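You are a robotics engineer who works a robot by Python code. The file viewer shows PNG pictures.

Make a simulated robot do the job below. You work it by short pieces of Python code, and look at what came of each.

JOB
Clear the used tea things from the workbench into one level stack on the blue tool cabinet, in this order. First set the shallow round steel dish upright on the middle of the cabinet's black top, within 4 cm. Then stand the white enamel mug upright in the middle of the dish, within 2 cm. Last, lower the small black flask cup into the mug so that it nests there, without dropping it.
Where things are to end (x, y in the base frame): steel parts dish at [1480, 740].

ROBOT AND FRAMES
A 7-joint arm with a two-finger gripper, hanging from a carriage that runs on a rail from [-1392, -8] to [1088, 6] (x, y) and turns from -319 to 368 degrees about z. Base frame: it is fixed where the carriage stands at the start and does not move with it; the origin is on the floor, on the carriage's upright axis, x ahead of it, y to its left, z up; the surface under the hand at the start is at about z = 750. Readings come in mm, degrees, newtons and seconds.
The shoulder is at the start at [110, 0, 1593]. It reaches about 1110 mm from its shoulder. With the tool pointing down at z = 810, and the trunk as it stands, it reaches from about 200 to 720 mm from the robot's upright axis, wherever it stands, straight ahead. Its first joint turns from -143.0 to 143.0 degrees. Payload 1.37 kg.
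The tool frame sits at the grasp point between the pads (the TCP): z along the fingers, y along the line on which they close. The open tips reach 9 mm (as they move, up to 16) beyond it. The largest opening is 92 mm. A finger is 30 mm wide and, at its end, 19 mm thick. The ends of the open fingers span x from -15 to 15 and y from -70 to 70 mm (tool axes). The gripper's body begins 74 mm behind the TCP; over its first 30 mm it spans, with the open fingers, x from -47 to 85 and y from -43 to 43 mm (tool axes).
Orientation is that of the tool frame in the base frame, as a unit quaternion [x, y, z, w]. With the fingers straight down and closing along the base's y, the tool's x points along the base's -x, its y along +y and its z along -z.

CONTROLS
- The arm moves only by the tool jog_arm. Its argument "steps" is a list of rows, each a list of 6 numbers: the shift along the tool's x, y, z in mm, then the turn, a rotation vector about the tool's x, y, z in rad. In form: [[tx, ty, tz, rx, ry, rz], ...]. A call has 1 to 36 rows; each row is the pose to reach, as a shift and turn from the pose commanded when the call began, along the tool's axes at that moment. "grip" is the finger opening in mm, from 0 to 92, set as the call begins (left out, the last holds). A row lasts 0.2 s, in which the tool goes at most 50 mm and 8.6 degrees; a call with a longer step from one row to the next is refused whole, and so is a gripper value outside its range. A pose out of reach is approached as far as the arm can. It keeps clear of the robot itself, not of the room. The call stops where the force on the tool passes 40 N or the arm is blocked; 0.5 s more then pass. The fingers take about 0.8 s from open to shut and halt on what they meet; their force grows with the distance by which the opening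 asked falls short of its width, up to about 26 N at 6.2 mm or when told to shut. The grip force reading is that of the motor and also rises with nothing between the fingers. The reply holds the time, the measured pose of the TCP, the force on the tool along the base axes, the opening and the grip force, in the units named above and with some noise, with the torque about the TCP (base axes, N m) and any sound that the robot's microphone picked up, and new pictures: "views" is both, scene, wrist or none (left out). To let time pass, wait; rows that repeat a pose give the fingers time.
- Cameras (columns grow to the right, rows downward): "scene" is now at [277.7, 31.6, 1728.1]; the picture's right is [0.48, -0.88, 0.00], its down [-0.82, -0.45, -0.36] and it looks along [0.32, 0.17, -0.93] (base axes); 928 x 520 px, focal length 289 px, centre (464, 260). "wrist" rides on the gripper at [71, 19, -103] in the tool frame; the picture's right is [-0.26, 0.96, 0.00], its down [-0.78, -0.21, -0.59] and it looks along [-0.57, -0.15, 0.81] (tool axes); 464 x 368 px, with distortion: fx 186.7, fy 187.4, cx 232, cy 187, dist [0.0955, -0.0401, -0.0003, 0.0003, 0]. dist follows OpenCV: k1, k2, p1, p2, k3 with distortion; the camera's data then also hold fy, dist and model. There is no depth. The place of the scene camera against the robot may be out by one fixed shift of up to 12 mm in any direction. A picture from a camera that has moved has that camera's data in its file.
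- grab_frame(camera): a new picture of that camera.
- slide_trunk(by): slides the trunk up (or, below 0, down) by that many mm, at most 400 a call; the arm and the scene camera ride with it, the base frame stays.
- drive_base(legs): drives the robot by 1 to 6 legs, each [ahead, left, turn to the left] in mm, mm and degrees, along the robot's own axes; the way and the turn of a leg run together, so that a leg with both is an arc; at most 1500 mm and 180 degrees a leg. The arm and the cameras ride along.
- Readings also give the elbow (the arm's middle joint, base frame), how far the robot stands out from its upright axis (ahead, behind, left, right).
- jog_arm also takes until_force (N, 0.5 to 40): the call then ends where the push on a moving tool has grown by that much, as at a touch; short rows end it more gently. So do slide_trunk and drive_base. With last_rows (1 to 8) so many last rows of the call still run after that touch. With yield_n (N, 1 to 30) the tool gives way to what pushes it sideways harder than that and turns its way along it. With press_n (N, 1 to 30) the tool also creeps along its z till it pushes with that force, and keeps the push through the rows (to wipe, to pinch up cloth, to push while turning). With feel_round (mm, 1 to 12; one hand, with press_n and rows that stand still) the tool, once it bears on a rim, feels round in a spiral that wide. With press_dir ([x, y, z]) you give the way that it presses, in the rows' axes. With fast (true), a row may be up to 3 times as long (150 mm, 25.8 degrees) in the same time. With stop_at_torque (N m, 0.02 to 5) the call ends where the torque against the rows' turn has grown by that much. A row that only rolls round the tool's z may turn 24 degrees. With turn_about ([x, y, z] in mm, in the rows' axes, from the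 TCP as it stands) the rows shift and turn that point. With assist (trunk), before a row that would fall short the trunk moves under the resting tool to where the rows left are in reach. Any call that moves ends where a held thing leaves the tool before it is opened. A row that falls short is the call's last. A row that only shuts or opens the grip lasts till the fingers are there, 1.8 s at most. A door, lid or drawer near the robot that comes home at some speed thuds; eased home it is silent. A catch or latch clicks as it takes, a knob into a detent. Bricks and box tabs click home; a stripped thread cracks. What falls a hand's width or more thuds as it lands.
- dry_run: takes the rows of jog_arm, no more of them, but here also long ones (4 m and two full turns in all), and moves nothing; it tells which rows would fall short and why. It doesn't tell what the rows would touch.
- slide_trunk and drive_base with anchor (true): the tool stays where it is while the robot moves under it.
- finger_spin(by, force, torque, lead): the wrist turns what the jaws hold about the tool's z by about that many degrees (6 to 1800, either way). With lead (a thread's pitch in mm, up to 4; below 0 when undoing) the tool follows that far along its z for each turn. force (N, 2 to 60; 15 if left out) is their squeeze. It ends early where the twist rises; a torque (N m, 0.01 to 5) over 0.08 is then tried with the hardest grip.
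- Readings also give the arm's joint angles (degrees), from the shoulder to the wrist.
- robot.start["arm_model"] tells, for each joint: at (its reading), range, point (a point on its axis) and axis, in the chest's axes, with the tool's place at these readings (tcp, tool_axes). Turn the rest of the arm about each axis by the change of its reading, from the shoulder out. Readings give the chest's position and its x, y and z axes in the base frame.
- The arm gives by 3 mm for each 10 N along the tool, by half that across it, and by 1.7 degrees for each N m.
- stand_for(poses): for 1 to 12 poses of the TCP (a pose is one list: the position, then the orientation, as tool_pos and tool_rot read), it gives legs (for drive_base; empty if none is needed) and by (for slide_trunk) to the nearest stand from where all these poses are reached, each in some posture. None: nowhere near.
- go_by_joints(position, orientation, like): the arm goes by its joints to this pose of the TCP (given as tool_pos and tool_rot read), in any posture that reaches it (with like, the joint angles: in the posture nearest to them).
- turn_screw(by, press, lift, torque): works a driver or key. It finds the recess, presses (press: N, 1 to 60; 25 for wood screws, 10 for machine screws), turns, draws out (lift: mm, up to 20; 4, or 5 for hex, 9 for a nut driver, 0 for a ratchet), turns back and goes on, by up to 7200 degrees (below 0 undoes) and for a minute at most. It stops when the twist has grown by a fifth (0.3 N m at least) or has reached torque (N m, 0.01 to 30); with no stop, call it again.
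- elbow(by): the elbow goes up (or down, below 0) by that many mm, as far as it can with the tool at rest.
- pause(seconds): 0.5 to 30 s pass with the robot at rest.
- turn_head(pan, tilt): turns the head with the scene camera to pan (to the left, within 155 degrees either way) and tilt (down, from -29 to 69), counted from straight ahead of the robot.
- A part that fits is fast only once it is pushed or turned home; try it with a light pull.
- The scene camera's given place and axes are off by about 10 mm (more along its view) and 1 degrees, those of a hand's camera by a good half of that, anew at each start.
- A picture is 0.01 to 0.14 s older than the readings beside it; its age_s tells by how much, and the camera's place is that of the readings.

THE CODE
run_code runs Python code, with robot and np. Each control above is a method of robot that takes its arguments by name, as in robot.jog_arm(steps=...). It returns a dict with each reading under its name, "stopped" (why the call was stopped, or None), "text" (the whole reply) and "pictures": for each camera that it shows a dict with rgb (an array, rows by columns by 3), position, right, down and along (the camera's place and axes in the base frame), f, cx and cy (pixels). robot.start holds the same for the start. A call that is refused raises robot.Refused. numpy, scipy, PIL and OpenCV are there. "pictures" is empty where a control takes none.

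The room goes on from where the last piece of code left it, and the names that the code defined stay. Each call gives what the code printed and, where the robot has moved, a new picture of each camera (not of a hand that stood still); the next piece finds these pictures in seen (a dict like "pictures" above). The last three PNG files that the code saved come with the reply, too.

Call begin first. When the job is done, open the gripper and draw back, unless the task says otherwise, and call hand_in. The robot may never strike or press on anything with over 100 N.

Request:
begin()

```text
The code runs in /workdir/runs/start0.
clock: 0.0
tool_pos: [367.3, 555.0, 1080.0]
tool_rot: [0.0, 1.0, 0.0, 0.0]
contact_force: [-0.2, 0.1, 0.6]
moment: [0.04, 0.03, 0.0]
opening: 91.8
grasp_force: 0.0
joint angles: [-24.8, 16.1, -32.9, 13.6, -42.8, -38.9, 61.2]
elbow: [258.8, 359.0, 1305.0]
trunk travel left (down, up): [-425.0, 156.0]
robot x, y, heading: [0.6, -0.2, 0.0]
stands out: [431.0, 140.0, 626.0, 103.0]
chest position: [-0.5, 0.2, 1508.2]
chest axes: [[1.0, 0.0, 0.0], [0.0, 1.0, 0.0], [0.0, 0.0, 1.0]]
head pan, tilt: [28.6, 68.8]
at 0 s; pictures: scene, wrist
```

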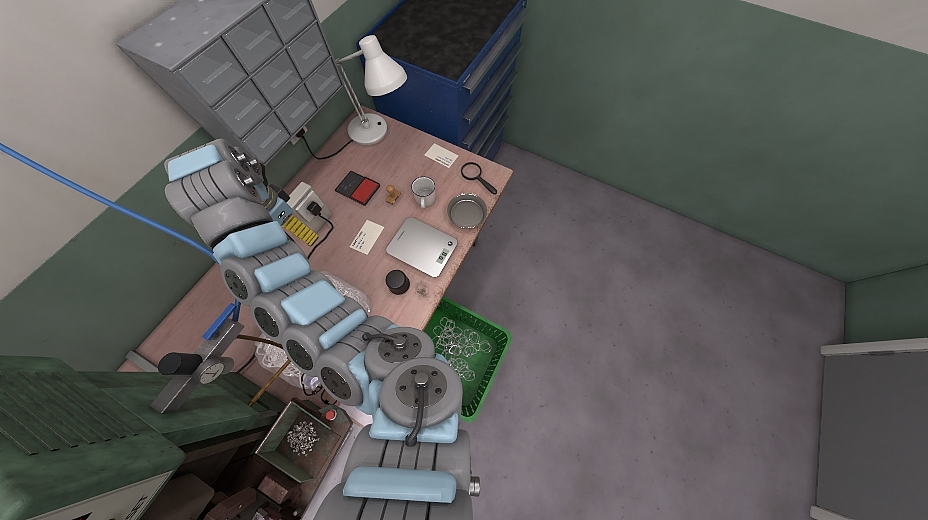

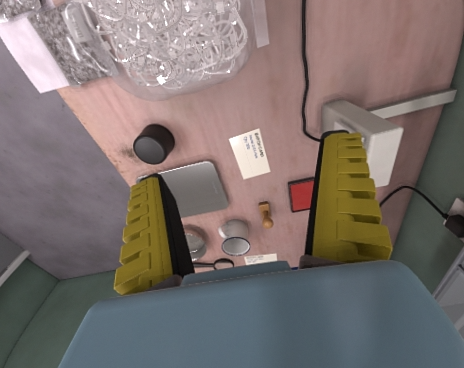

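```python
import numpy as np, cv2
from PIL import Image
s=robot.start
for k,v in s.items():
    if k not in('pictures','text'): print(k,v)
for c,p in s['pictures'].items():
    print(c,{k:v for k,v in p.items() if k!='rgb'})
im=s['pictures']['scene']['rgb']
Image.fromarray(im[100:330,320:550]).resize((1150,1150),Image.LANCZOS).save('a.png')
Image.fromarray(s['pictures']['wrist']['rgb']).resize((1392,1104),Image.LANCZOS).save('b.png')
```

```text
stopped None
clock 0.0
tool_pos [367.3, 555.0, 1080.0]
tool_rot [0.0, 1.0, 0.0, 0.0]
contact_force [-0.2, 0.1, 0.6]
moment [0.04, 0.03, 0.0]
opening 91.8
grasp_force 0.0
joint angles [-24.8, 16.1, -32.9, 13.6, -42.8, -38.9, 61.2]
elbow [258.8, 359.0, 1305.0]
trunk travel left (down, up) [-425.0, 156.0]
robot x, y, heading [0.6, -0.2, 0.0]
stands out [431.0, 140.0, 626.0, 103.0]
chest position [-0.5, 0.2, 1508.2]
chest axes [[1.0, 0.0, 0.0], [0.0, 1.0, 0.0], [0.0, 0.0, 1.0]]
head pan, tilt [28.6, 68.8]
arm_model {'at': [-24.82, 16.08, -32.92, 13.64, -42.81, -38.91, 61.21], 'range': [[-141.0, 141.0], [-24.0, 37.0], [-36.0, 36.0], [-17.0, 37.0], [-164.0, 164.0], [-39.0, 39.0], [-172.0, 172.0]], 'point': [[110.0, 0.0, 85.0], [160.1, 23.2, -123.2], [229.4, 96.1, -206.7], [259.0, 357.6, -205.3], [288.4, 410.9, -174.7], [367.4, 554.5, -214.7], [367.3, 554.5, -274.7]], 'axis': [[0.0, 0.0, -1.0], [1.2594, -2.7229, 0.0], [-1.2088, -0.5591, -1.4921], [3.1586, -0.3435, -2.4301], [0.4311, 0.7823, 0.4497], [2.6281, -1.4468, -0.0023], [-0.0007, 0.0003, -1.0]], 'slides': [False, False, False, False, False, False, False], 'tcp': [367.2, 554.5, -427.7], 'tool_axes': [[-1.0, 0.0008, 0.0007], [0.0008, 1.0, 0.0003], [-0.0007, 0.0003, -1.0]]}
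scene {'position': array([ 277.7,   31.6, 1728.1]), 'right': array([ 0.4793, -0.8776,  0.    ]), 'down': array([-0.818 , -0.4468, -0.3624]), 'along': array([ 0.318 ,  0.1737, -0.932 ]), 'f': 288.9, 'cx': 464.0, 'cy': 260.0, 'age_s': 0.046}
wrist {'position': array([ 295.3,  575.5, 1183.6]), 'right': array([2.621e-01, 9.651e-01, 7.000e-04]), 'down': array([ 0.7799, -0.2122,  0.5888]), 'along': array([ 0.5684, -0.1537, -0.8082]), 'f': 186.7, 'cx': 232.0, 'cy': 187.0, 'fy': 187.4, 'dist': array([ 0.0955, -0.0401, -0.0003,  0.0003,  0.    ]), 'model': 'radial', 'age_s': 0.017}
at 0 s; pictures: a.png, b.png
```

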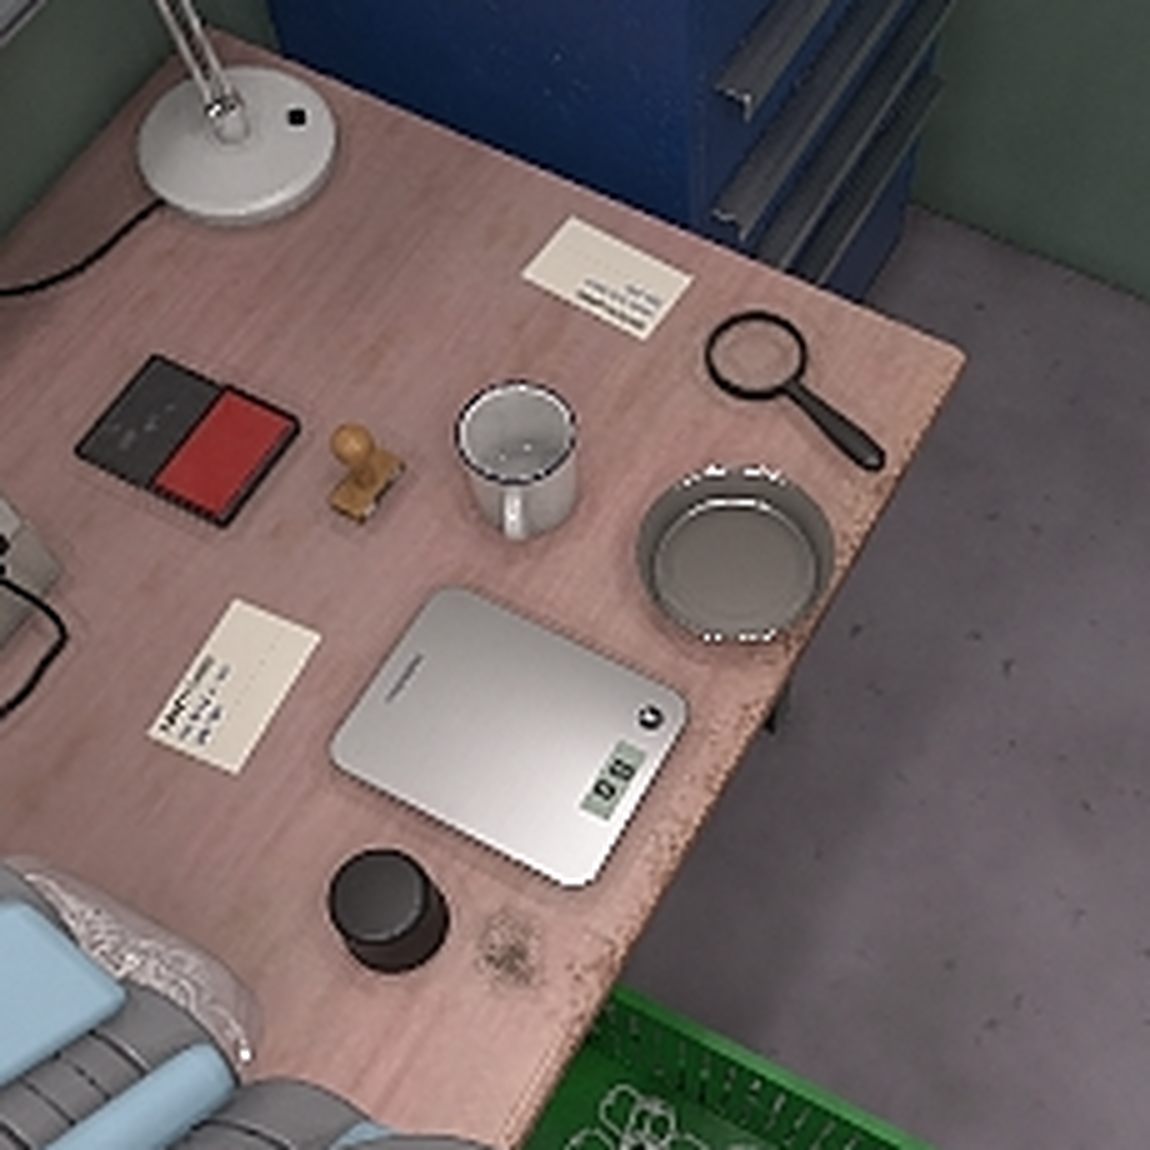

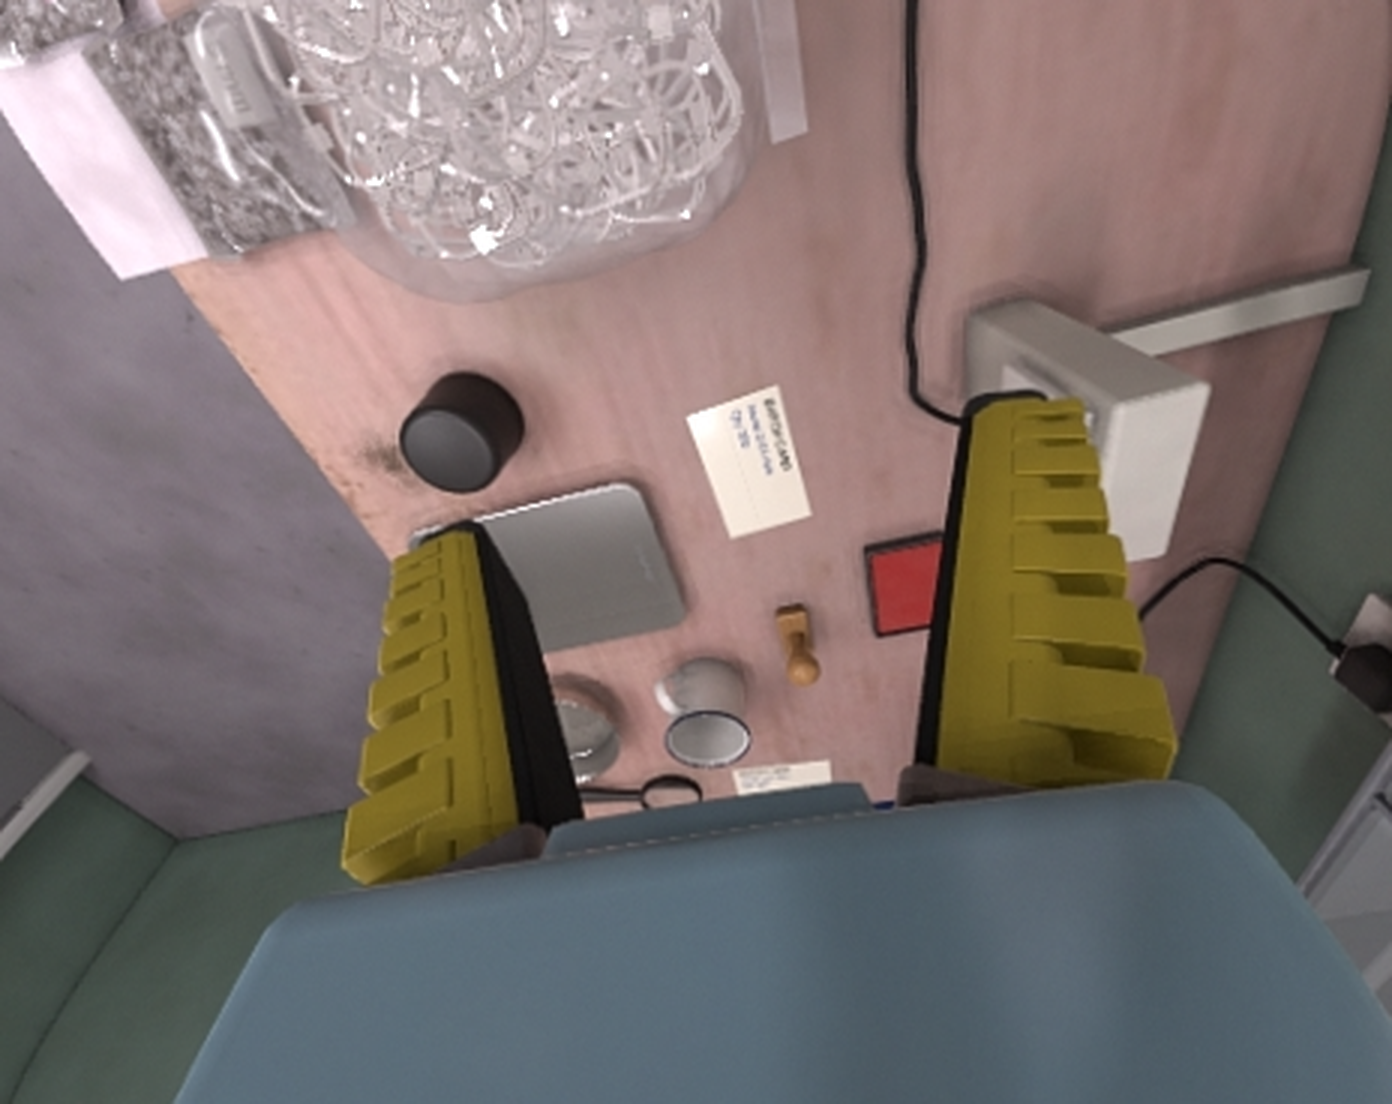

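```python
from scipy.spatial.transform import Rotation as Rot
np.set_printoptions(precision=1,suppress=True,linewidth=150)
def ray(p,u,v):
    if 'dist' in p and p['dist'] is not None:
        K=np.array([[p['f'],0,p['cx']],[0,p.get('fy',p['f']),p['cy']],[0,0,1.]])
        x,y=cv2.undistortPoints(np.array([[[u,v]]],float),K,np.array(p['dist'],float))[0,0]
    else:
        x,y=(u-p['cx'])/p['f'],(v-p['cy'])/p['f']
    d=np.array(p['along'])+x*np.array(p['right'])+y*np.array(p['down'])
    return np.array(p['position'],float),d/np.linalg.norm(d)
def onz(p,u,v,z):
    o,d=ray(p,u,v); return o+d*(z-o[2])/d[2]
def proj(p,X):
    X=np.atleast_2d(X)-np.array(p['position'])
    c=np.stack([X@np.array(p['right']),X@np.array(p['down']),X@np.array(p['along'])],1)
    K=np.array([[p['f'],0,p['cx']],[0,p.get('fy',p['f']),p['cy']],[0,0,1.]])
    d=np.array(p['dist'],float) if p.get('dist') is not None else np.zeros(5)
    return cv2.projectPoints(c.astype(float),np.zeros(3),np.zeros(3),K,d)[0][:,0]
def tri(rays):
    A=np.zeros((3,3));b=np.zeros(3)
    for o,d in rays:
        M=np.eye(3)-np.outer(d,d);A+=M;b+=M@o
    X=np.linalg.solve(A,b)
    return X,[round(float(np.linalg.norm(np.cross(X-o,d))),1) for o,d in rays]
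def crop(p,u0,v0,u1,v1,k,name):
    im=p['rgb'][v0:v1,u0:u1]
    Image.fromarray(im).resize(((u1-u0)*k,(v1-v0)*k),Image.BICUBIC).save(name)
S0=s['pictures']['scene'];W0=s['pictures']['wrist']
def a(u,v): return (320+(u+.5)/5-.5,100+(v+.5)/5-.5)
def b(u,v): return ((u+.5)/3-.5,(v+.5)/3-.5)
print('cup top',tri([ray(S0,*a(380,895)),ray(W0,*b(447,450))]))
print('mug top',tri([ray(S0,*a(517,432)),ray(W0,*b(708,737))]))
print('card',tri([ray(S0,*a(150,735)),ray(W0,*b(777,386))]))
print('card',tri([ray(S0,*a(236,773)),ray(W0,*b(688,416))]))
print('card',tri([ray(S0,*a(320,636)),ray(W0,*b(731,537))]))
print('dish',onz(S0,*a(735,555),785))
print('corner',onz(S0,*a(965,352),750),onz(S0,*a(215,30),750),onz(S0,*a(520,1140),750))
print('lamp base',onz(S0,*a(237,140),770))
for z in (900,950,1000,1050,1100):
    print(z,onz(S0,461,84,z),onz(S0,527,0,z),onz(S0,372,35,z))
```

```text
cup top (array([417.9, 365.6, 820.8]), [4.1, 4.1])
mug top (array([761.3, 465.8, 832.7]), [7.3, 7.3])
card (array([448.9, 596.4, 772.3]), [2.4, 2.4])
card (array([455. , 526.6, 768.2]), [2.6, 2.6])
card (array([573.9, 534.5, 768.1]), [4.5, 4.5])
dish [778.7 294.1 785. ]
corner [1058.   228.9  750. ] [1055.3  986.1  750. ] [335.  216.2 750. ]
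lamp base [943.1 873.6 770. ]
900 [1222.4  561.4  900. ] [1861.4  557.   900. ] [1300.4 1052.6  900. ]
950 [1165.3  529.4  950. ] [1765.8  525.3  950. ] [1238.6  991.   950. ]
1000 [1108.3  497.4 1000. ] [1670.2  493.6 1000. ] [1176.9  929.3 1000. ]
1050 [1051.3  465.4 1050. ] [1574.6  461.9 1050. ] [1115.1  867.7 1050. ]
1100 [ 994.2  433.4 1100. ] [1478.9  430.1 1100. ] [1053.4  806.  1100. ]
at 0 s; pictures: none, as the robot has not moved
```

```python
r=robot.turn_head(pan=35,tilt=35); S1=r['pictures']['scene']; print(r['text'])
Image.fromarray(S1['rgb']).resize((1856,1040),Image.BICUBIC).save('a.png')
r=robot.turn_head(pan=90,tilt=40); S2=r['pictures']['scene']
Image.fromarray(S2['rgb']).resize((1856,1040),Image.BICUBIC).save('b.png')
r=robot.turn_head(pan=-60,tilt=30); S3=r['pictures']['scene']
Image.fromarray(S3['rgb']).save('c.png')
r=robot.turn_head(pan=45,tilt=60); S4=r['pictures']['scene']
for p in (S1,S2,S3,S4): print(p['position'],p['along'])
```

```text
clock: 1.4
tool_pos: [367.4, 555.1, 1080.0]
tool_rot: [0.0, 1.0, 0.0, 0.0]
contact_force: [0.9, -0.3, -0.8]
moment: [-0.02, 0.02, 0.01]
opening: 91.6
grasp_force: 0.0
joint angles: [-24.8, 16.1, -32.9, 13.6, -42.8, -38.9, 61.2]
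elbow: [258.8, 359.0, 1305.0]
trunk travel left (down, up): [-425.0, 156.0]
robot x, y, heading: [0.6, -0.2, 0.0]
stands out: [431.0, 140.0, 626.0, 103.0]
chest position: [-0.5, 0.2, 1508.2]
chest axes: [[1.0, 0.0, 0.0], [0.0, 1.0, 0.0], [0.0, 0.0, 1.0]]
head pan, tilt: [34.9, 35.0]
[ 310.4   63.2 1781.4] [ 0.7  0.5 -0.6]
[ 220.1  105.9 1772.2] [ 0.   0.8 -0.6]
[ 277.   -98.7 1791.4] [ 0.4 -0.8 -0.5]
[ 276.8   56.8 1739.3] [ 0.4  0.4 -0.9]
at 8 s; pictures: scene, wrist, a.png, b.png, c.png
```

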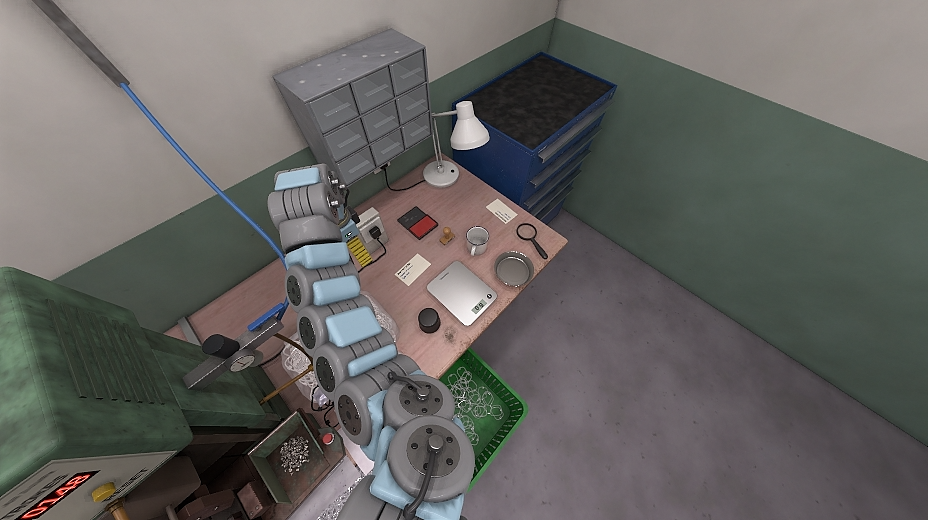

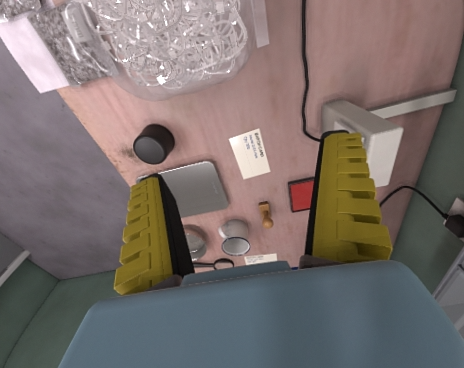

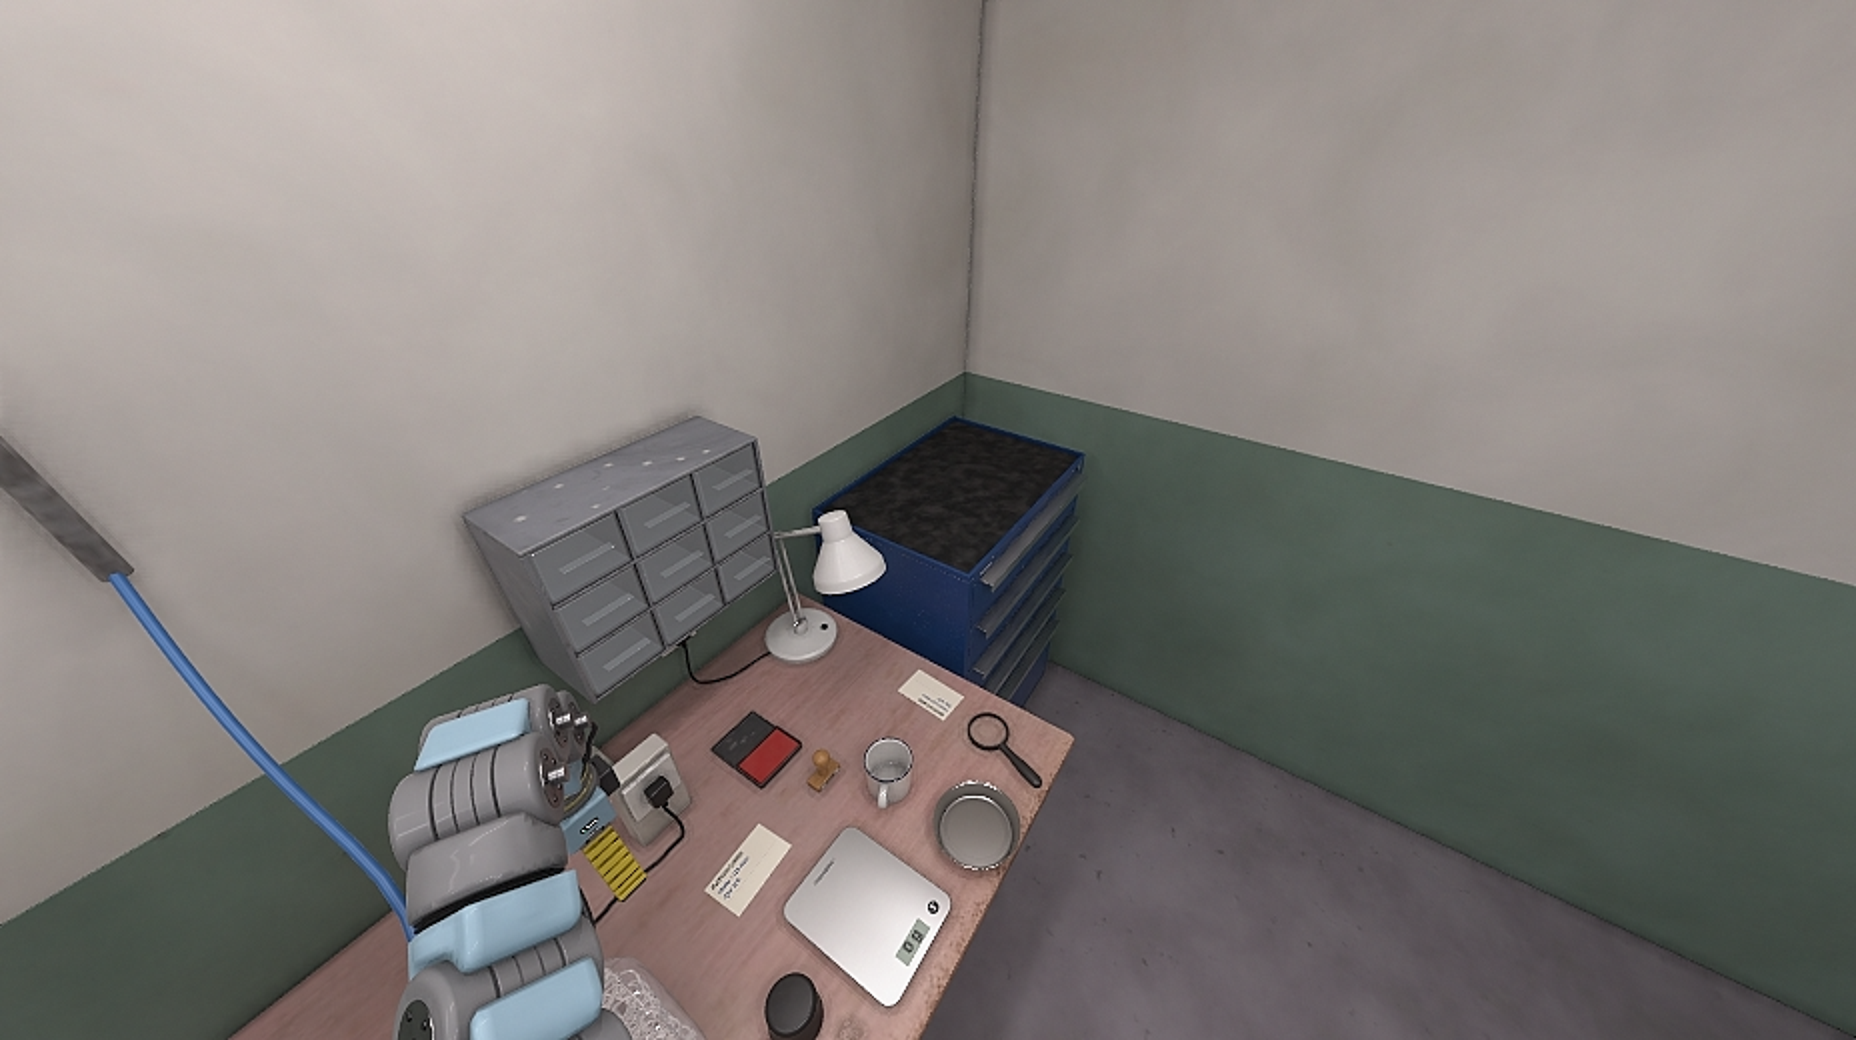

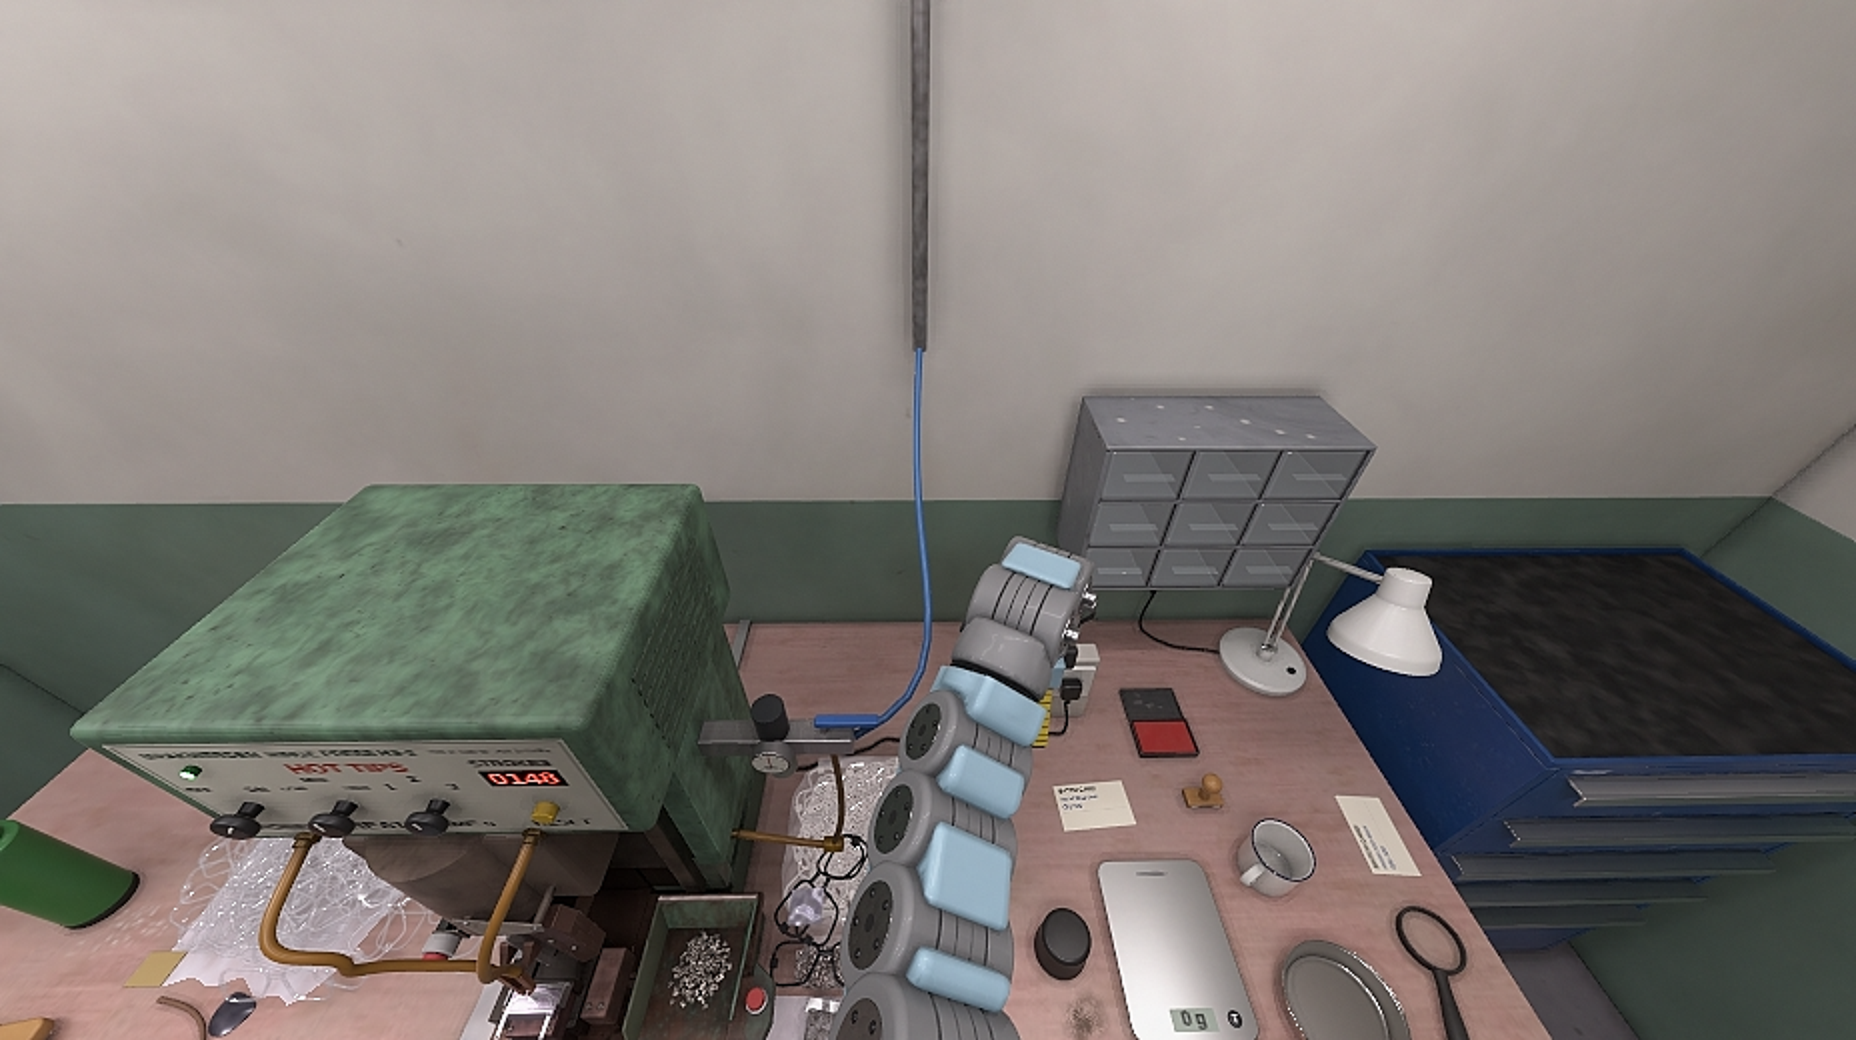

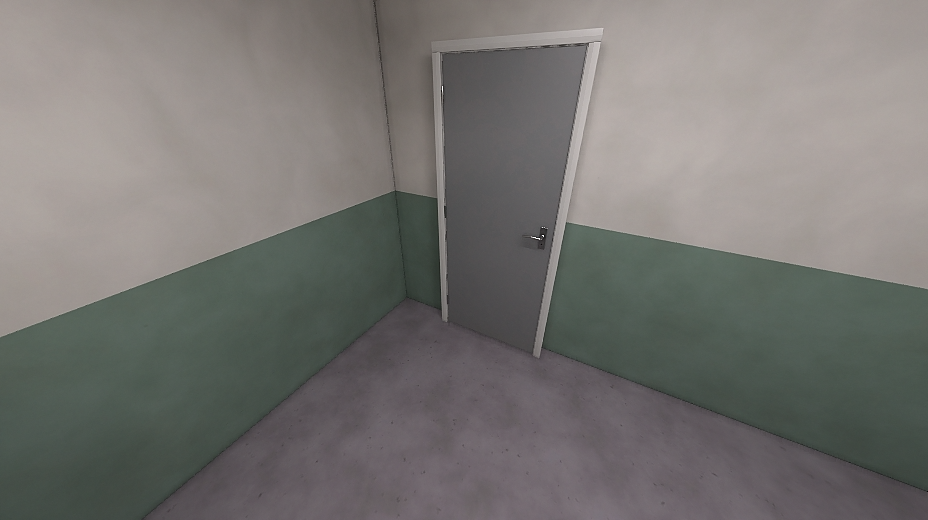

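```python
def h(u,v): return ((u+.5)/2-.5,(v+.5)/2-.5)
for z in (880,900,920,940):
    c=[onz(S1,*h(*q),z) for q in [(814,510),(957,417),(1084,454),(970,575)]]
    print(z,np.array(c)[:,:2].tolist() and np.round(np.array(c)[:,:2]).tolist(),np.mean(c,0))
print('lamp top',tri([ray(S1,*h(833,515)),ray(S2,*h(1408,577)),ray(S0,368,39),ray(S4,464,103)]))
print('lamp shade',tri([ray(S1,*h(850,572)),ray(S2,*h(1383,645)),ray(S0,385,79),ray(S4,470,138)]))
print('wallcab',tri([ray(S1,*h(756,438)),ray(S2,*h(1375,448)),ray(S4,425,45)]))
print('wallcab',tri([ray(S1,*h(522,555)),ray(S2,*h(1108,448)),ray(S4,304,100),ray(S0,173,72)]))
print('cab corner',tri([ray(S1,*h(970,575)),ray(S2,*h(1560,765)),ray(S4,534,151),ray(S0,461,84)]))
```

```text
880 [[1223.0, 1091.0], [1963.0, 1091.0], [1962.0, 601.0], [1235.0, 588.0]] [1595.7  842.7  880. ]
900 [[1203.0, 1068.0], [1926.0, 1068.0], [1926.0, 589.0], [1214.0, 576.0]] [1567.2  825.4  900. ]
920 [[1182.0, 1045.0], [1890.0, 1046.0], [1889.0, 577.0], [1194.0, 565.0]] [1538.7  808.1  920. ]
940 [[1162.0, 1022.0], [1853.0, 1023.0], [1852.0, 565.0], [1173.0, 553.0]] [1510.2  790.8  940. ]
lamp top (array([ 901.5,  680.3, 1199.1]), [5.6, 11.7, 6.7, 1.2])
lamp shade (array([ 859.3,  612.4, 1132. ]), [3.8, 10.8, 7.0, 0.4])
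wallcab (array([ 879.7,  825.6, 1317.7]), [4.8, 9.0, 4.9])
wallcab (array([ 487. ,  817.4, 1321.8]), [1.4, 9.2, 4.9, 4.8])
cab corner (array([1137. ,  523.7,  970.5]), [10.0, 7.8, 3.2, 8.9])
at 8 s; pictures: none, as the robot has not moved
```

```python
AM=s['arm_model']
last=dict(r)
def st():
    return np.array(last['tool_pos'],float),Rot.from_quat(last['tool_rot'])
def upd(r,show=True):
    global last
    last=dict(r)
    if show:
        p,R=st()
        print('t',r['clock'],'pos',p,'z',np.round(R.as_matrix()[:,2],3).tolist(),'x',np.round(R.as_matrix()[:,0],3).tolist(),'F',r['contact_force'],'M',r['moment'],'open',r['opening'],r['grasp_force'],'stop',r['stopped'])
        print('   q',r['joint angles'],'elbow',r['elbow'],'base',r['robot x, y, heading'],'trunk',r['trunk travel left (down, up)'])
        for k in r:
            if 'sound' in k or 'heard' in k: print('  ',k,r[k])
    return r
def Rdown(yaw,tilt=0,roll=0):
    # yaw 0: camera on -X side, closing along Y. tilt about tool y, roll about tool x
    return Rot.from_euler('z',yaw,degrees=True)*Rot.from_quat([0,1,0,0])*Rot.from_euler('y',tilt,degrees=True)*Rot.from_euler('x',roll,degrees=True)
def rows_to(wps,step=30,dstep=6,start=None):
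    p0,R0=start or st()
    rows=[];pa,Ra=p0,R0
    for p,R in wps:
        p=np.array(p,float); R=Ra if R is None else R
        dr=(Ra.inv()*R).as_rotvec()
        n=int(max(1,np.ceil(np.linalg.norm(p-pa)/step),np.ceil(np.degrees(np.linalg.norm(dr))/dstep)))
        for i in range(1,n+1):
            pi=pa+(p-pa)*i/n;Ri=Ra*Rot.from_rotvec(dr*i/n)
            rows.append([float(x) for x in list(R0.inv().apply(pi-p0))+list((R0.inv()*Ri).as_rotvec())])
        pa,Ra=p,R
    return rows
def dry(wps,step=45,dstep=8):
    r=robot.dry_run(steps=rows_to(wps,step,dstep)); print(r['text']); return r
def go(p,R=None,step=30,dstep=6,hold=0,show=True,**kw):
    rows=rows_to([(p,R)],step,dstep); rows+= [rows[-1]]*hold
    assert len(rows)<=36,len(rows)
    return upd(robot.jog_arm(steps=rows,**kw),show)
def grip(g,n=5,**kw):
    return upd(robot.jog_arm(steps=[[0]*6]*n,grip=g,**kw))
def snap(c='wrist'):
    return robot.grab_frame(camera=c)['pictures'][c]
def fk(q):
    Rr=np.eye(3);t=np.zeros(3);pts=[]
    for i in range(7):
        pt=np.array(AM['point'][i]);ax=np.array(AM['axis'][i])
        pts.append(Rr@pt+t)
        Ri=Rot.from_rotvec(ax*np.radians(q[i]-AM['at'][i])).as_matrix()
        t=t+Rr@(pt-Ri@pt);Rr=Rr@Ri
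    return Rr@np.array(AM['tcp'])+t,Rr@np.array(AM['tool_axes']).T,np.array(pts)
print(fk([0]*7))
print(r.keys())
dry([([417,365,1000],Rdown(0))])
for name,ps in dict(dish=[[779,230,780,0,1,0,0],[779,230,1100,0,1,0,0]],cab=[[1480,680,990,0,1,0,0],[1480,740,1150,0,1,0,0]]).items():
    print(name,robot.stand_for(poses=ps)['text'])
```

```text
(array([ 147.8,   36.9, -904.6]), array([[-1.,  0.,  0.],
       [ 0.,  1., -0.],
       [-0., -0., -1.]]), array([[ 110. ,    0. ,   85. ],
       [ 165.2,    0. , -123.2],
       [ 165.2,   37.1, -248.6],
       [ 257.3,   37. , -495.1],
       [ 257.3,   36.9, -563.2],
       [ 147.8,   36.9, -691.6],
       [ 147.8,   37. , -751.6]]))
dict_keys(['stopped', 'text', 'clock', 'tool_pos', 'tool_rot', 'contact_force', 'moment', 'opening', 'grasp_force', 'joint angles', 'elbow', 'trunk travel left (down, up)', 'robot x, y, heading', 'stands out', 'chest position', 'chest axes', 'head pan, tilt', 'pictures'])
every row is in reach
dish legs: [[70.1, 0.4, 0.0]]
by: -200.0
cab legs: [[1084.8, 6.4, 0.0], [0.0, 0.0, 60.0]]
by: -100.0
at 8 s; pictures: scene, wrist
```

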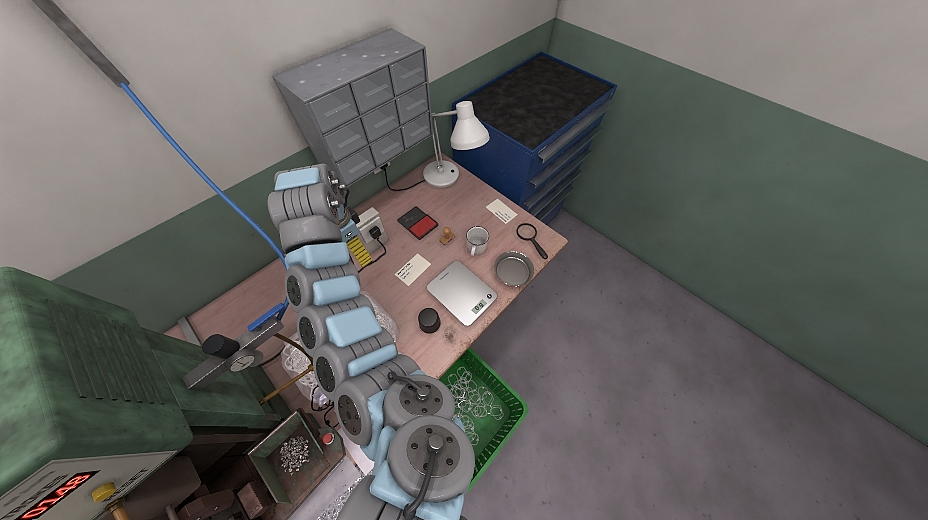

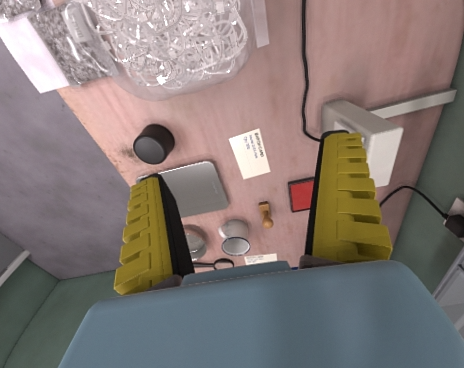

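```python
r=go([430,380,1060],Rdown(0))
r=go([430,365,960],Rdown(0),hold=2)
Wa=snap()
Image.fromarray(Wa['rgb']).resize((1392,1104),Image.BICUBIC).save('a.png')
def fkw():
    tcp,Rm,pts=fk(last['joint angles']);C=np.array(last['chest axes']).T;c=np.array(last['chest position'])
    return C@tcp+c,pts@C.T+c
print(fkw())
```

```text
t 9.3 pos [ 400.3  461.6 1066.3] z [0.008, 0.008, -1.0] x [-1.0, 0.0, -0.008] F [-0.1, 0.3, 0.4] M [0.01, 0.02, 0.0] open 91.6 0.1 stop None
   q [-26.0, 10.3, -36.7, 20.3, -68.4, -39.1, 35.9] elbow [220.2, 327.3, 1281.8] base [0.6, -0.2, 0.0] trunk [-425.0, 156.0]
t 11.1 pos [431.  367.  960.5] z [-0.002, 0.0, -1.0] x [-1.0, 0.0, 0.002] F [0.9, 0.7, -0.7] M [0.01, 0.06, 0.04] open 91.6 0.0 stop None
   q [-26.7, 5.9, -30.1, 24.0, -62.1, -36.9, 21.2] elbow [217.3, 283.9, 1200.5] base [0.6, -0.2, 0.0] trunk [-425.0, 156.0]
(array([399. , 402.2, 930.5]), array([[ 109.5,    0.2, 1593.2],
       [ 158.8,   25. , 1385. ],
       [ 176.2,   75.3, 1265.6],
       [ 191.7,  322.5, 1176.8],
       [ 251.2,  345.5, 1200.7],
       [ 399.3,  402.6, 1143.5],
       [ 399.2,  402.5, 1083.5]]))
at 11 s; pictures: scene, wrist, a.png
```

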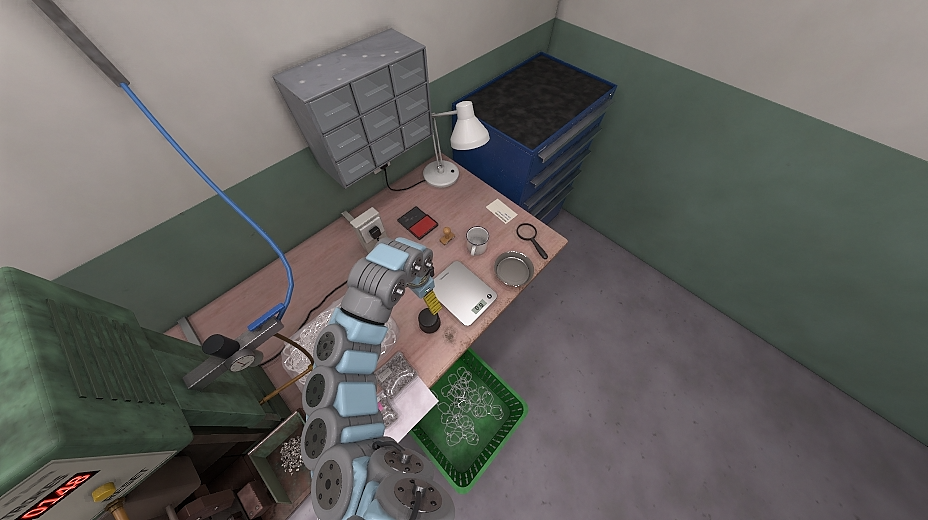

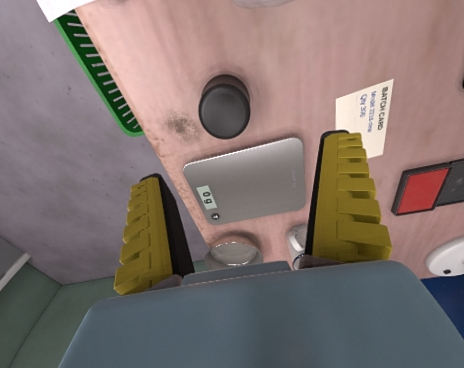

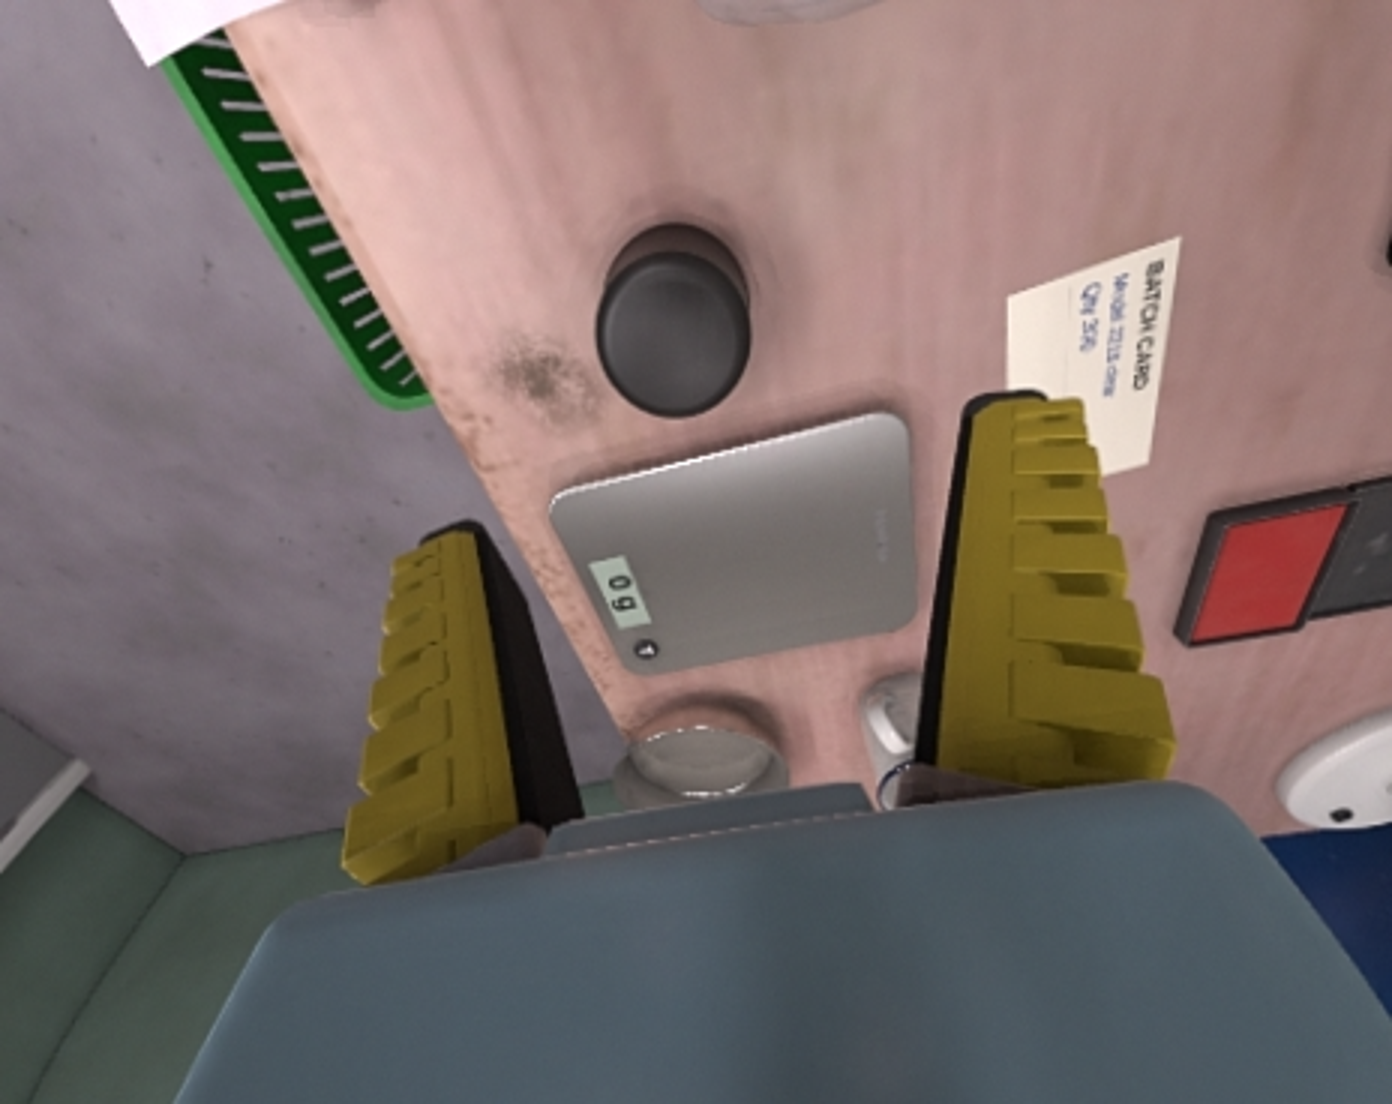

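```python
LOG=[]
_upd=upd
def upd(r,show=True):
    _upd(r,show)
    LOG.append((r['joint angles'],r['tool_pos'],r['tool_rot'],r['chest position'],r['chest axes'],r['elbow']))
    known=('clock','tool_pos','tool_rot','contact_force','moment','opening','grasp_force','joint angles','elbow','trunk travel','robot x','stands out','chest ','head pan')
    for l in r['text'].split('\n'):
        if not l.startswith(known): print('   >>',l)
    return r
V=[Wa]
for P in ([420,365,880],[380,290,900],[370,365,900]):
    go(P,Rdown(0),hold=2,step=20); V.append(snap())
im=np.concatenate([np.concatenate([V[0]['rgb'],V[1]['rgb']],1),np.concatenate([V[2]['rgb'],V[3]['rgb']],1)],0)
Image.fromarray(im).resize((1856,1472),Image.BICUBIC).save('a.png')
```

```text
t 12.5 pos [420.6 363.8 879.6] z [-0.002, -0.002, -1.0] x [-1.0, 0.0, 0.002] F [0.4, -0.2, 0.0] M [-0.02, 0.02, -0.03] open 91.6 0.2 stop None
   q [-20.5, 4.0, -28.5, 20.9, -56.1, -32.9, 25.8] elbow [214.2, 267.1, 1158.8] base [0.6, -0.2, 0.0] trunk [-425.0, 156.0]
   >> mean force: [-0.32, 0.04, -0.66]
   >> joints allow a turn about the tool's z of: [140.0, -240.0]
t 14.3 pos [379.8 290.7 899.8] z [-0.002, 0.0, -1.0] x [-1.0, 0.0, 0.002] F [-0.4, 1.0, 0.6] M [-0.03, -0.01, 0.01] open 91.6 0.0 stop None
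   q [-32.0, 0.8, -29.7, 28.2, -62.4, -34.6, 11.9] elbow [157.1, 244.7, 1162.3] base [0.6, -0.2, 0.0] trunk [-425.0, 156.0]
   >> mean force: [0.06, -0.08, 0.17]
   >> joints allow a turn about the tool's z of: [160.0, -190.0]
t 15.6 pos [368.4 365.1 901.1] z [0.004, -0.004, -1.0] x [-1.0, 0.002, -0.004] F [-0.1, -0.3, 0.3] M [-0.01, 0.0, -0.02] open 91.6 0.1 stop None
   q [-30.7, 2.5, -30.8, 24.2, -62.8, -33.5, 24.7] elbow [158.4, 270.6, 1173.1] base [0.6, -0.2, 0.0] trunk [-425.0, 156.0]
   >> mean force: [0.11, 0.39, -0.16]
   >> joints allow a turn about the tool's z of: [140.0, -200.0]
at 16 s; pictures: scene, wrist, a.png
```

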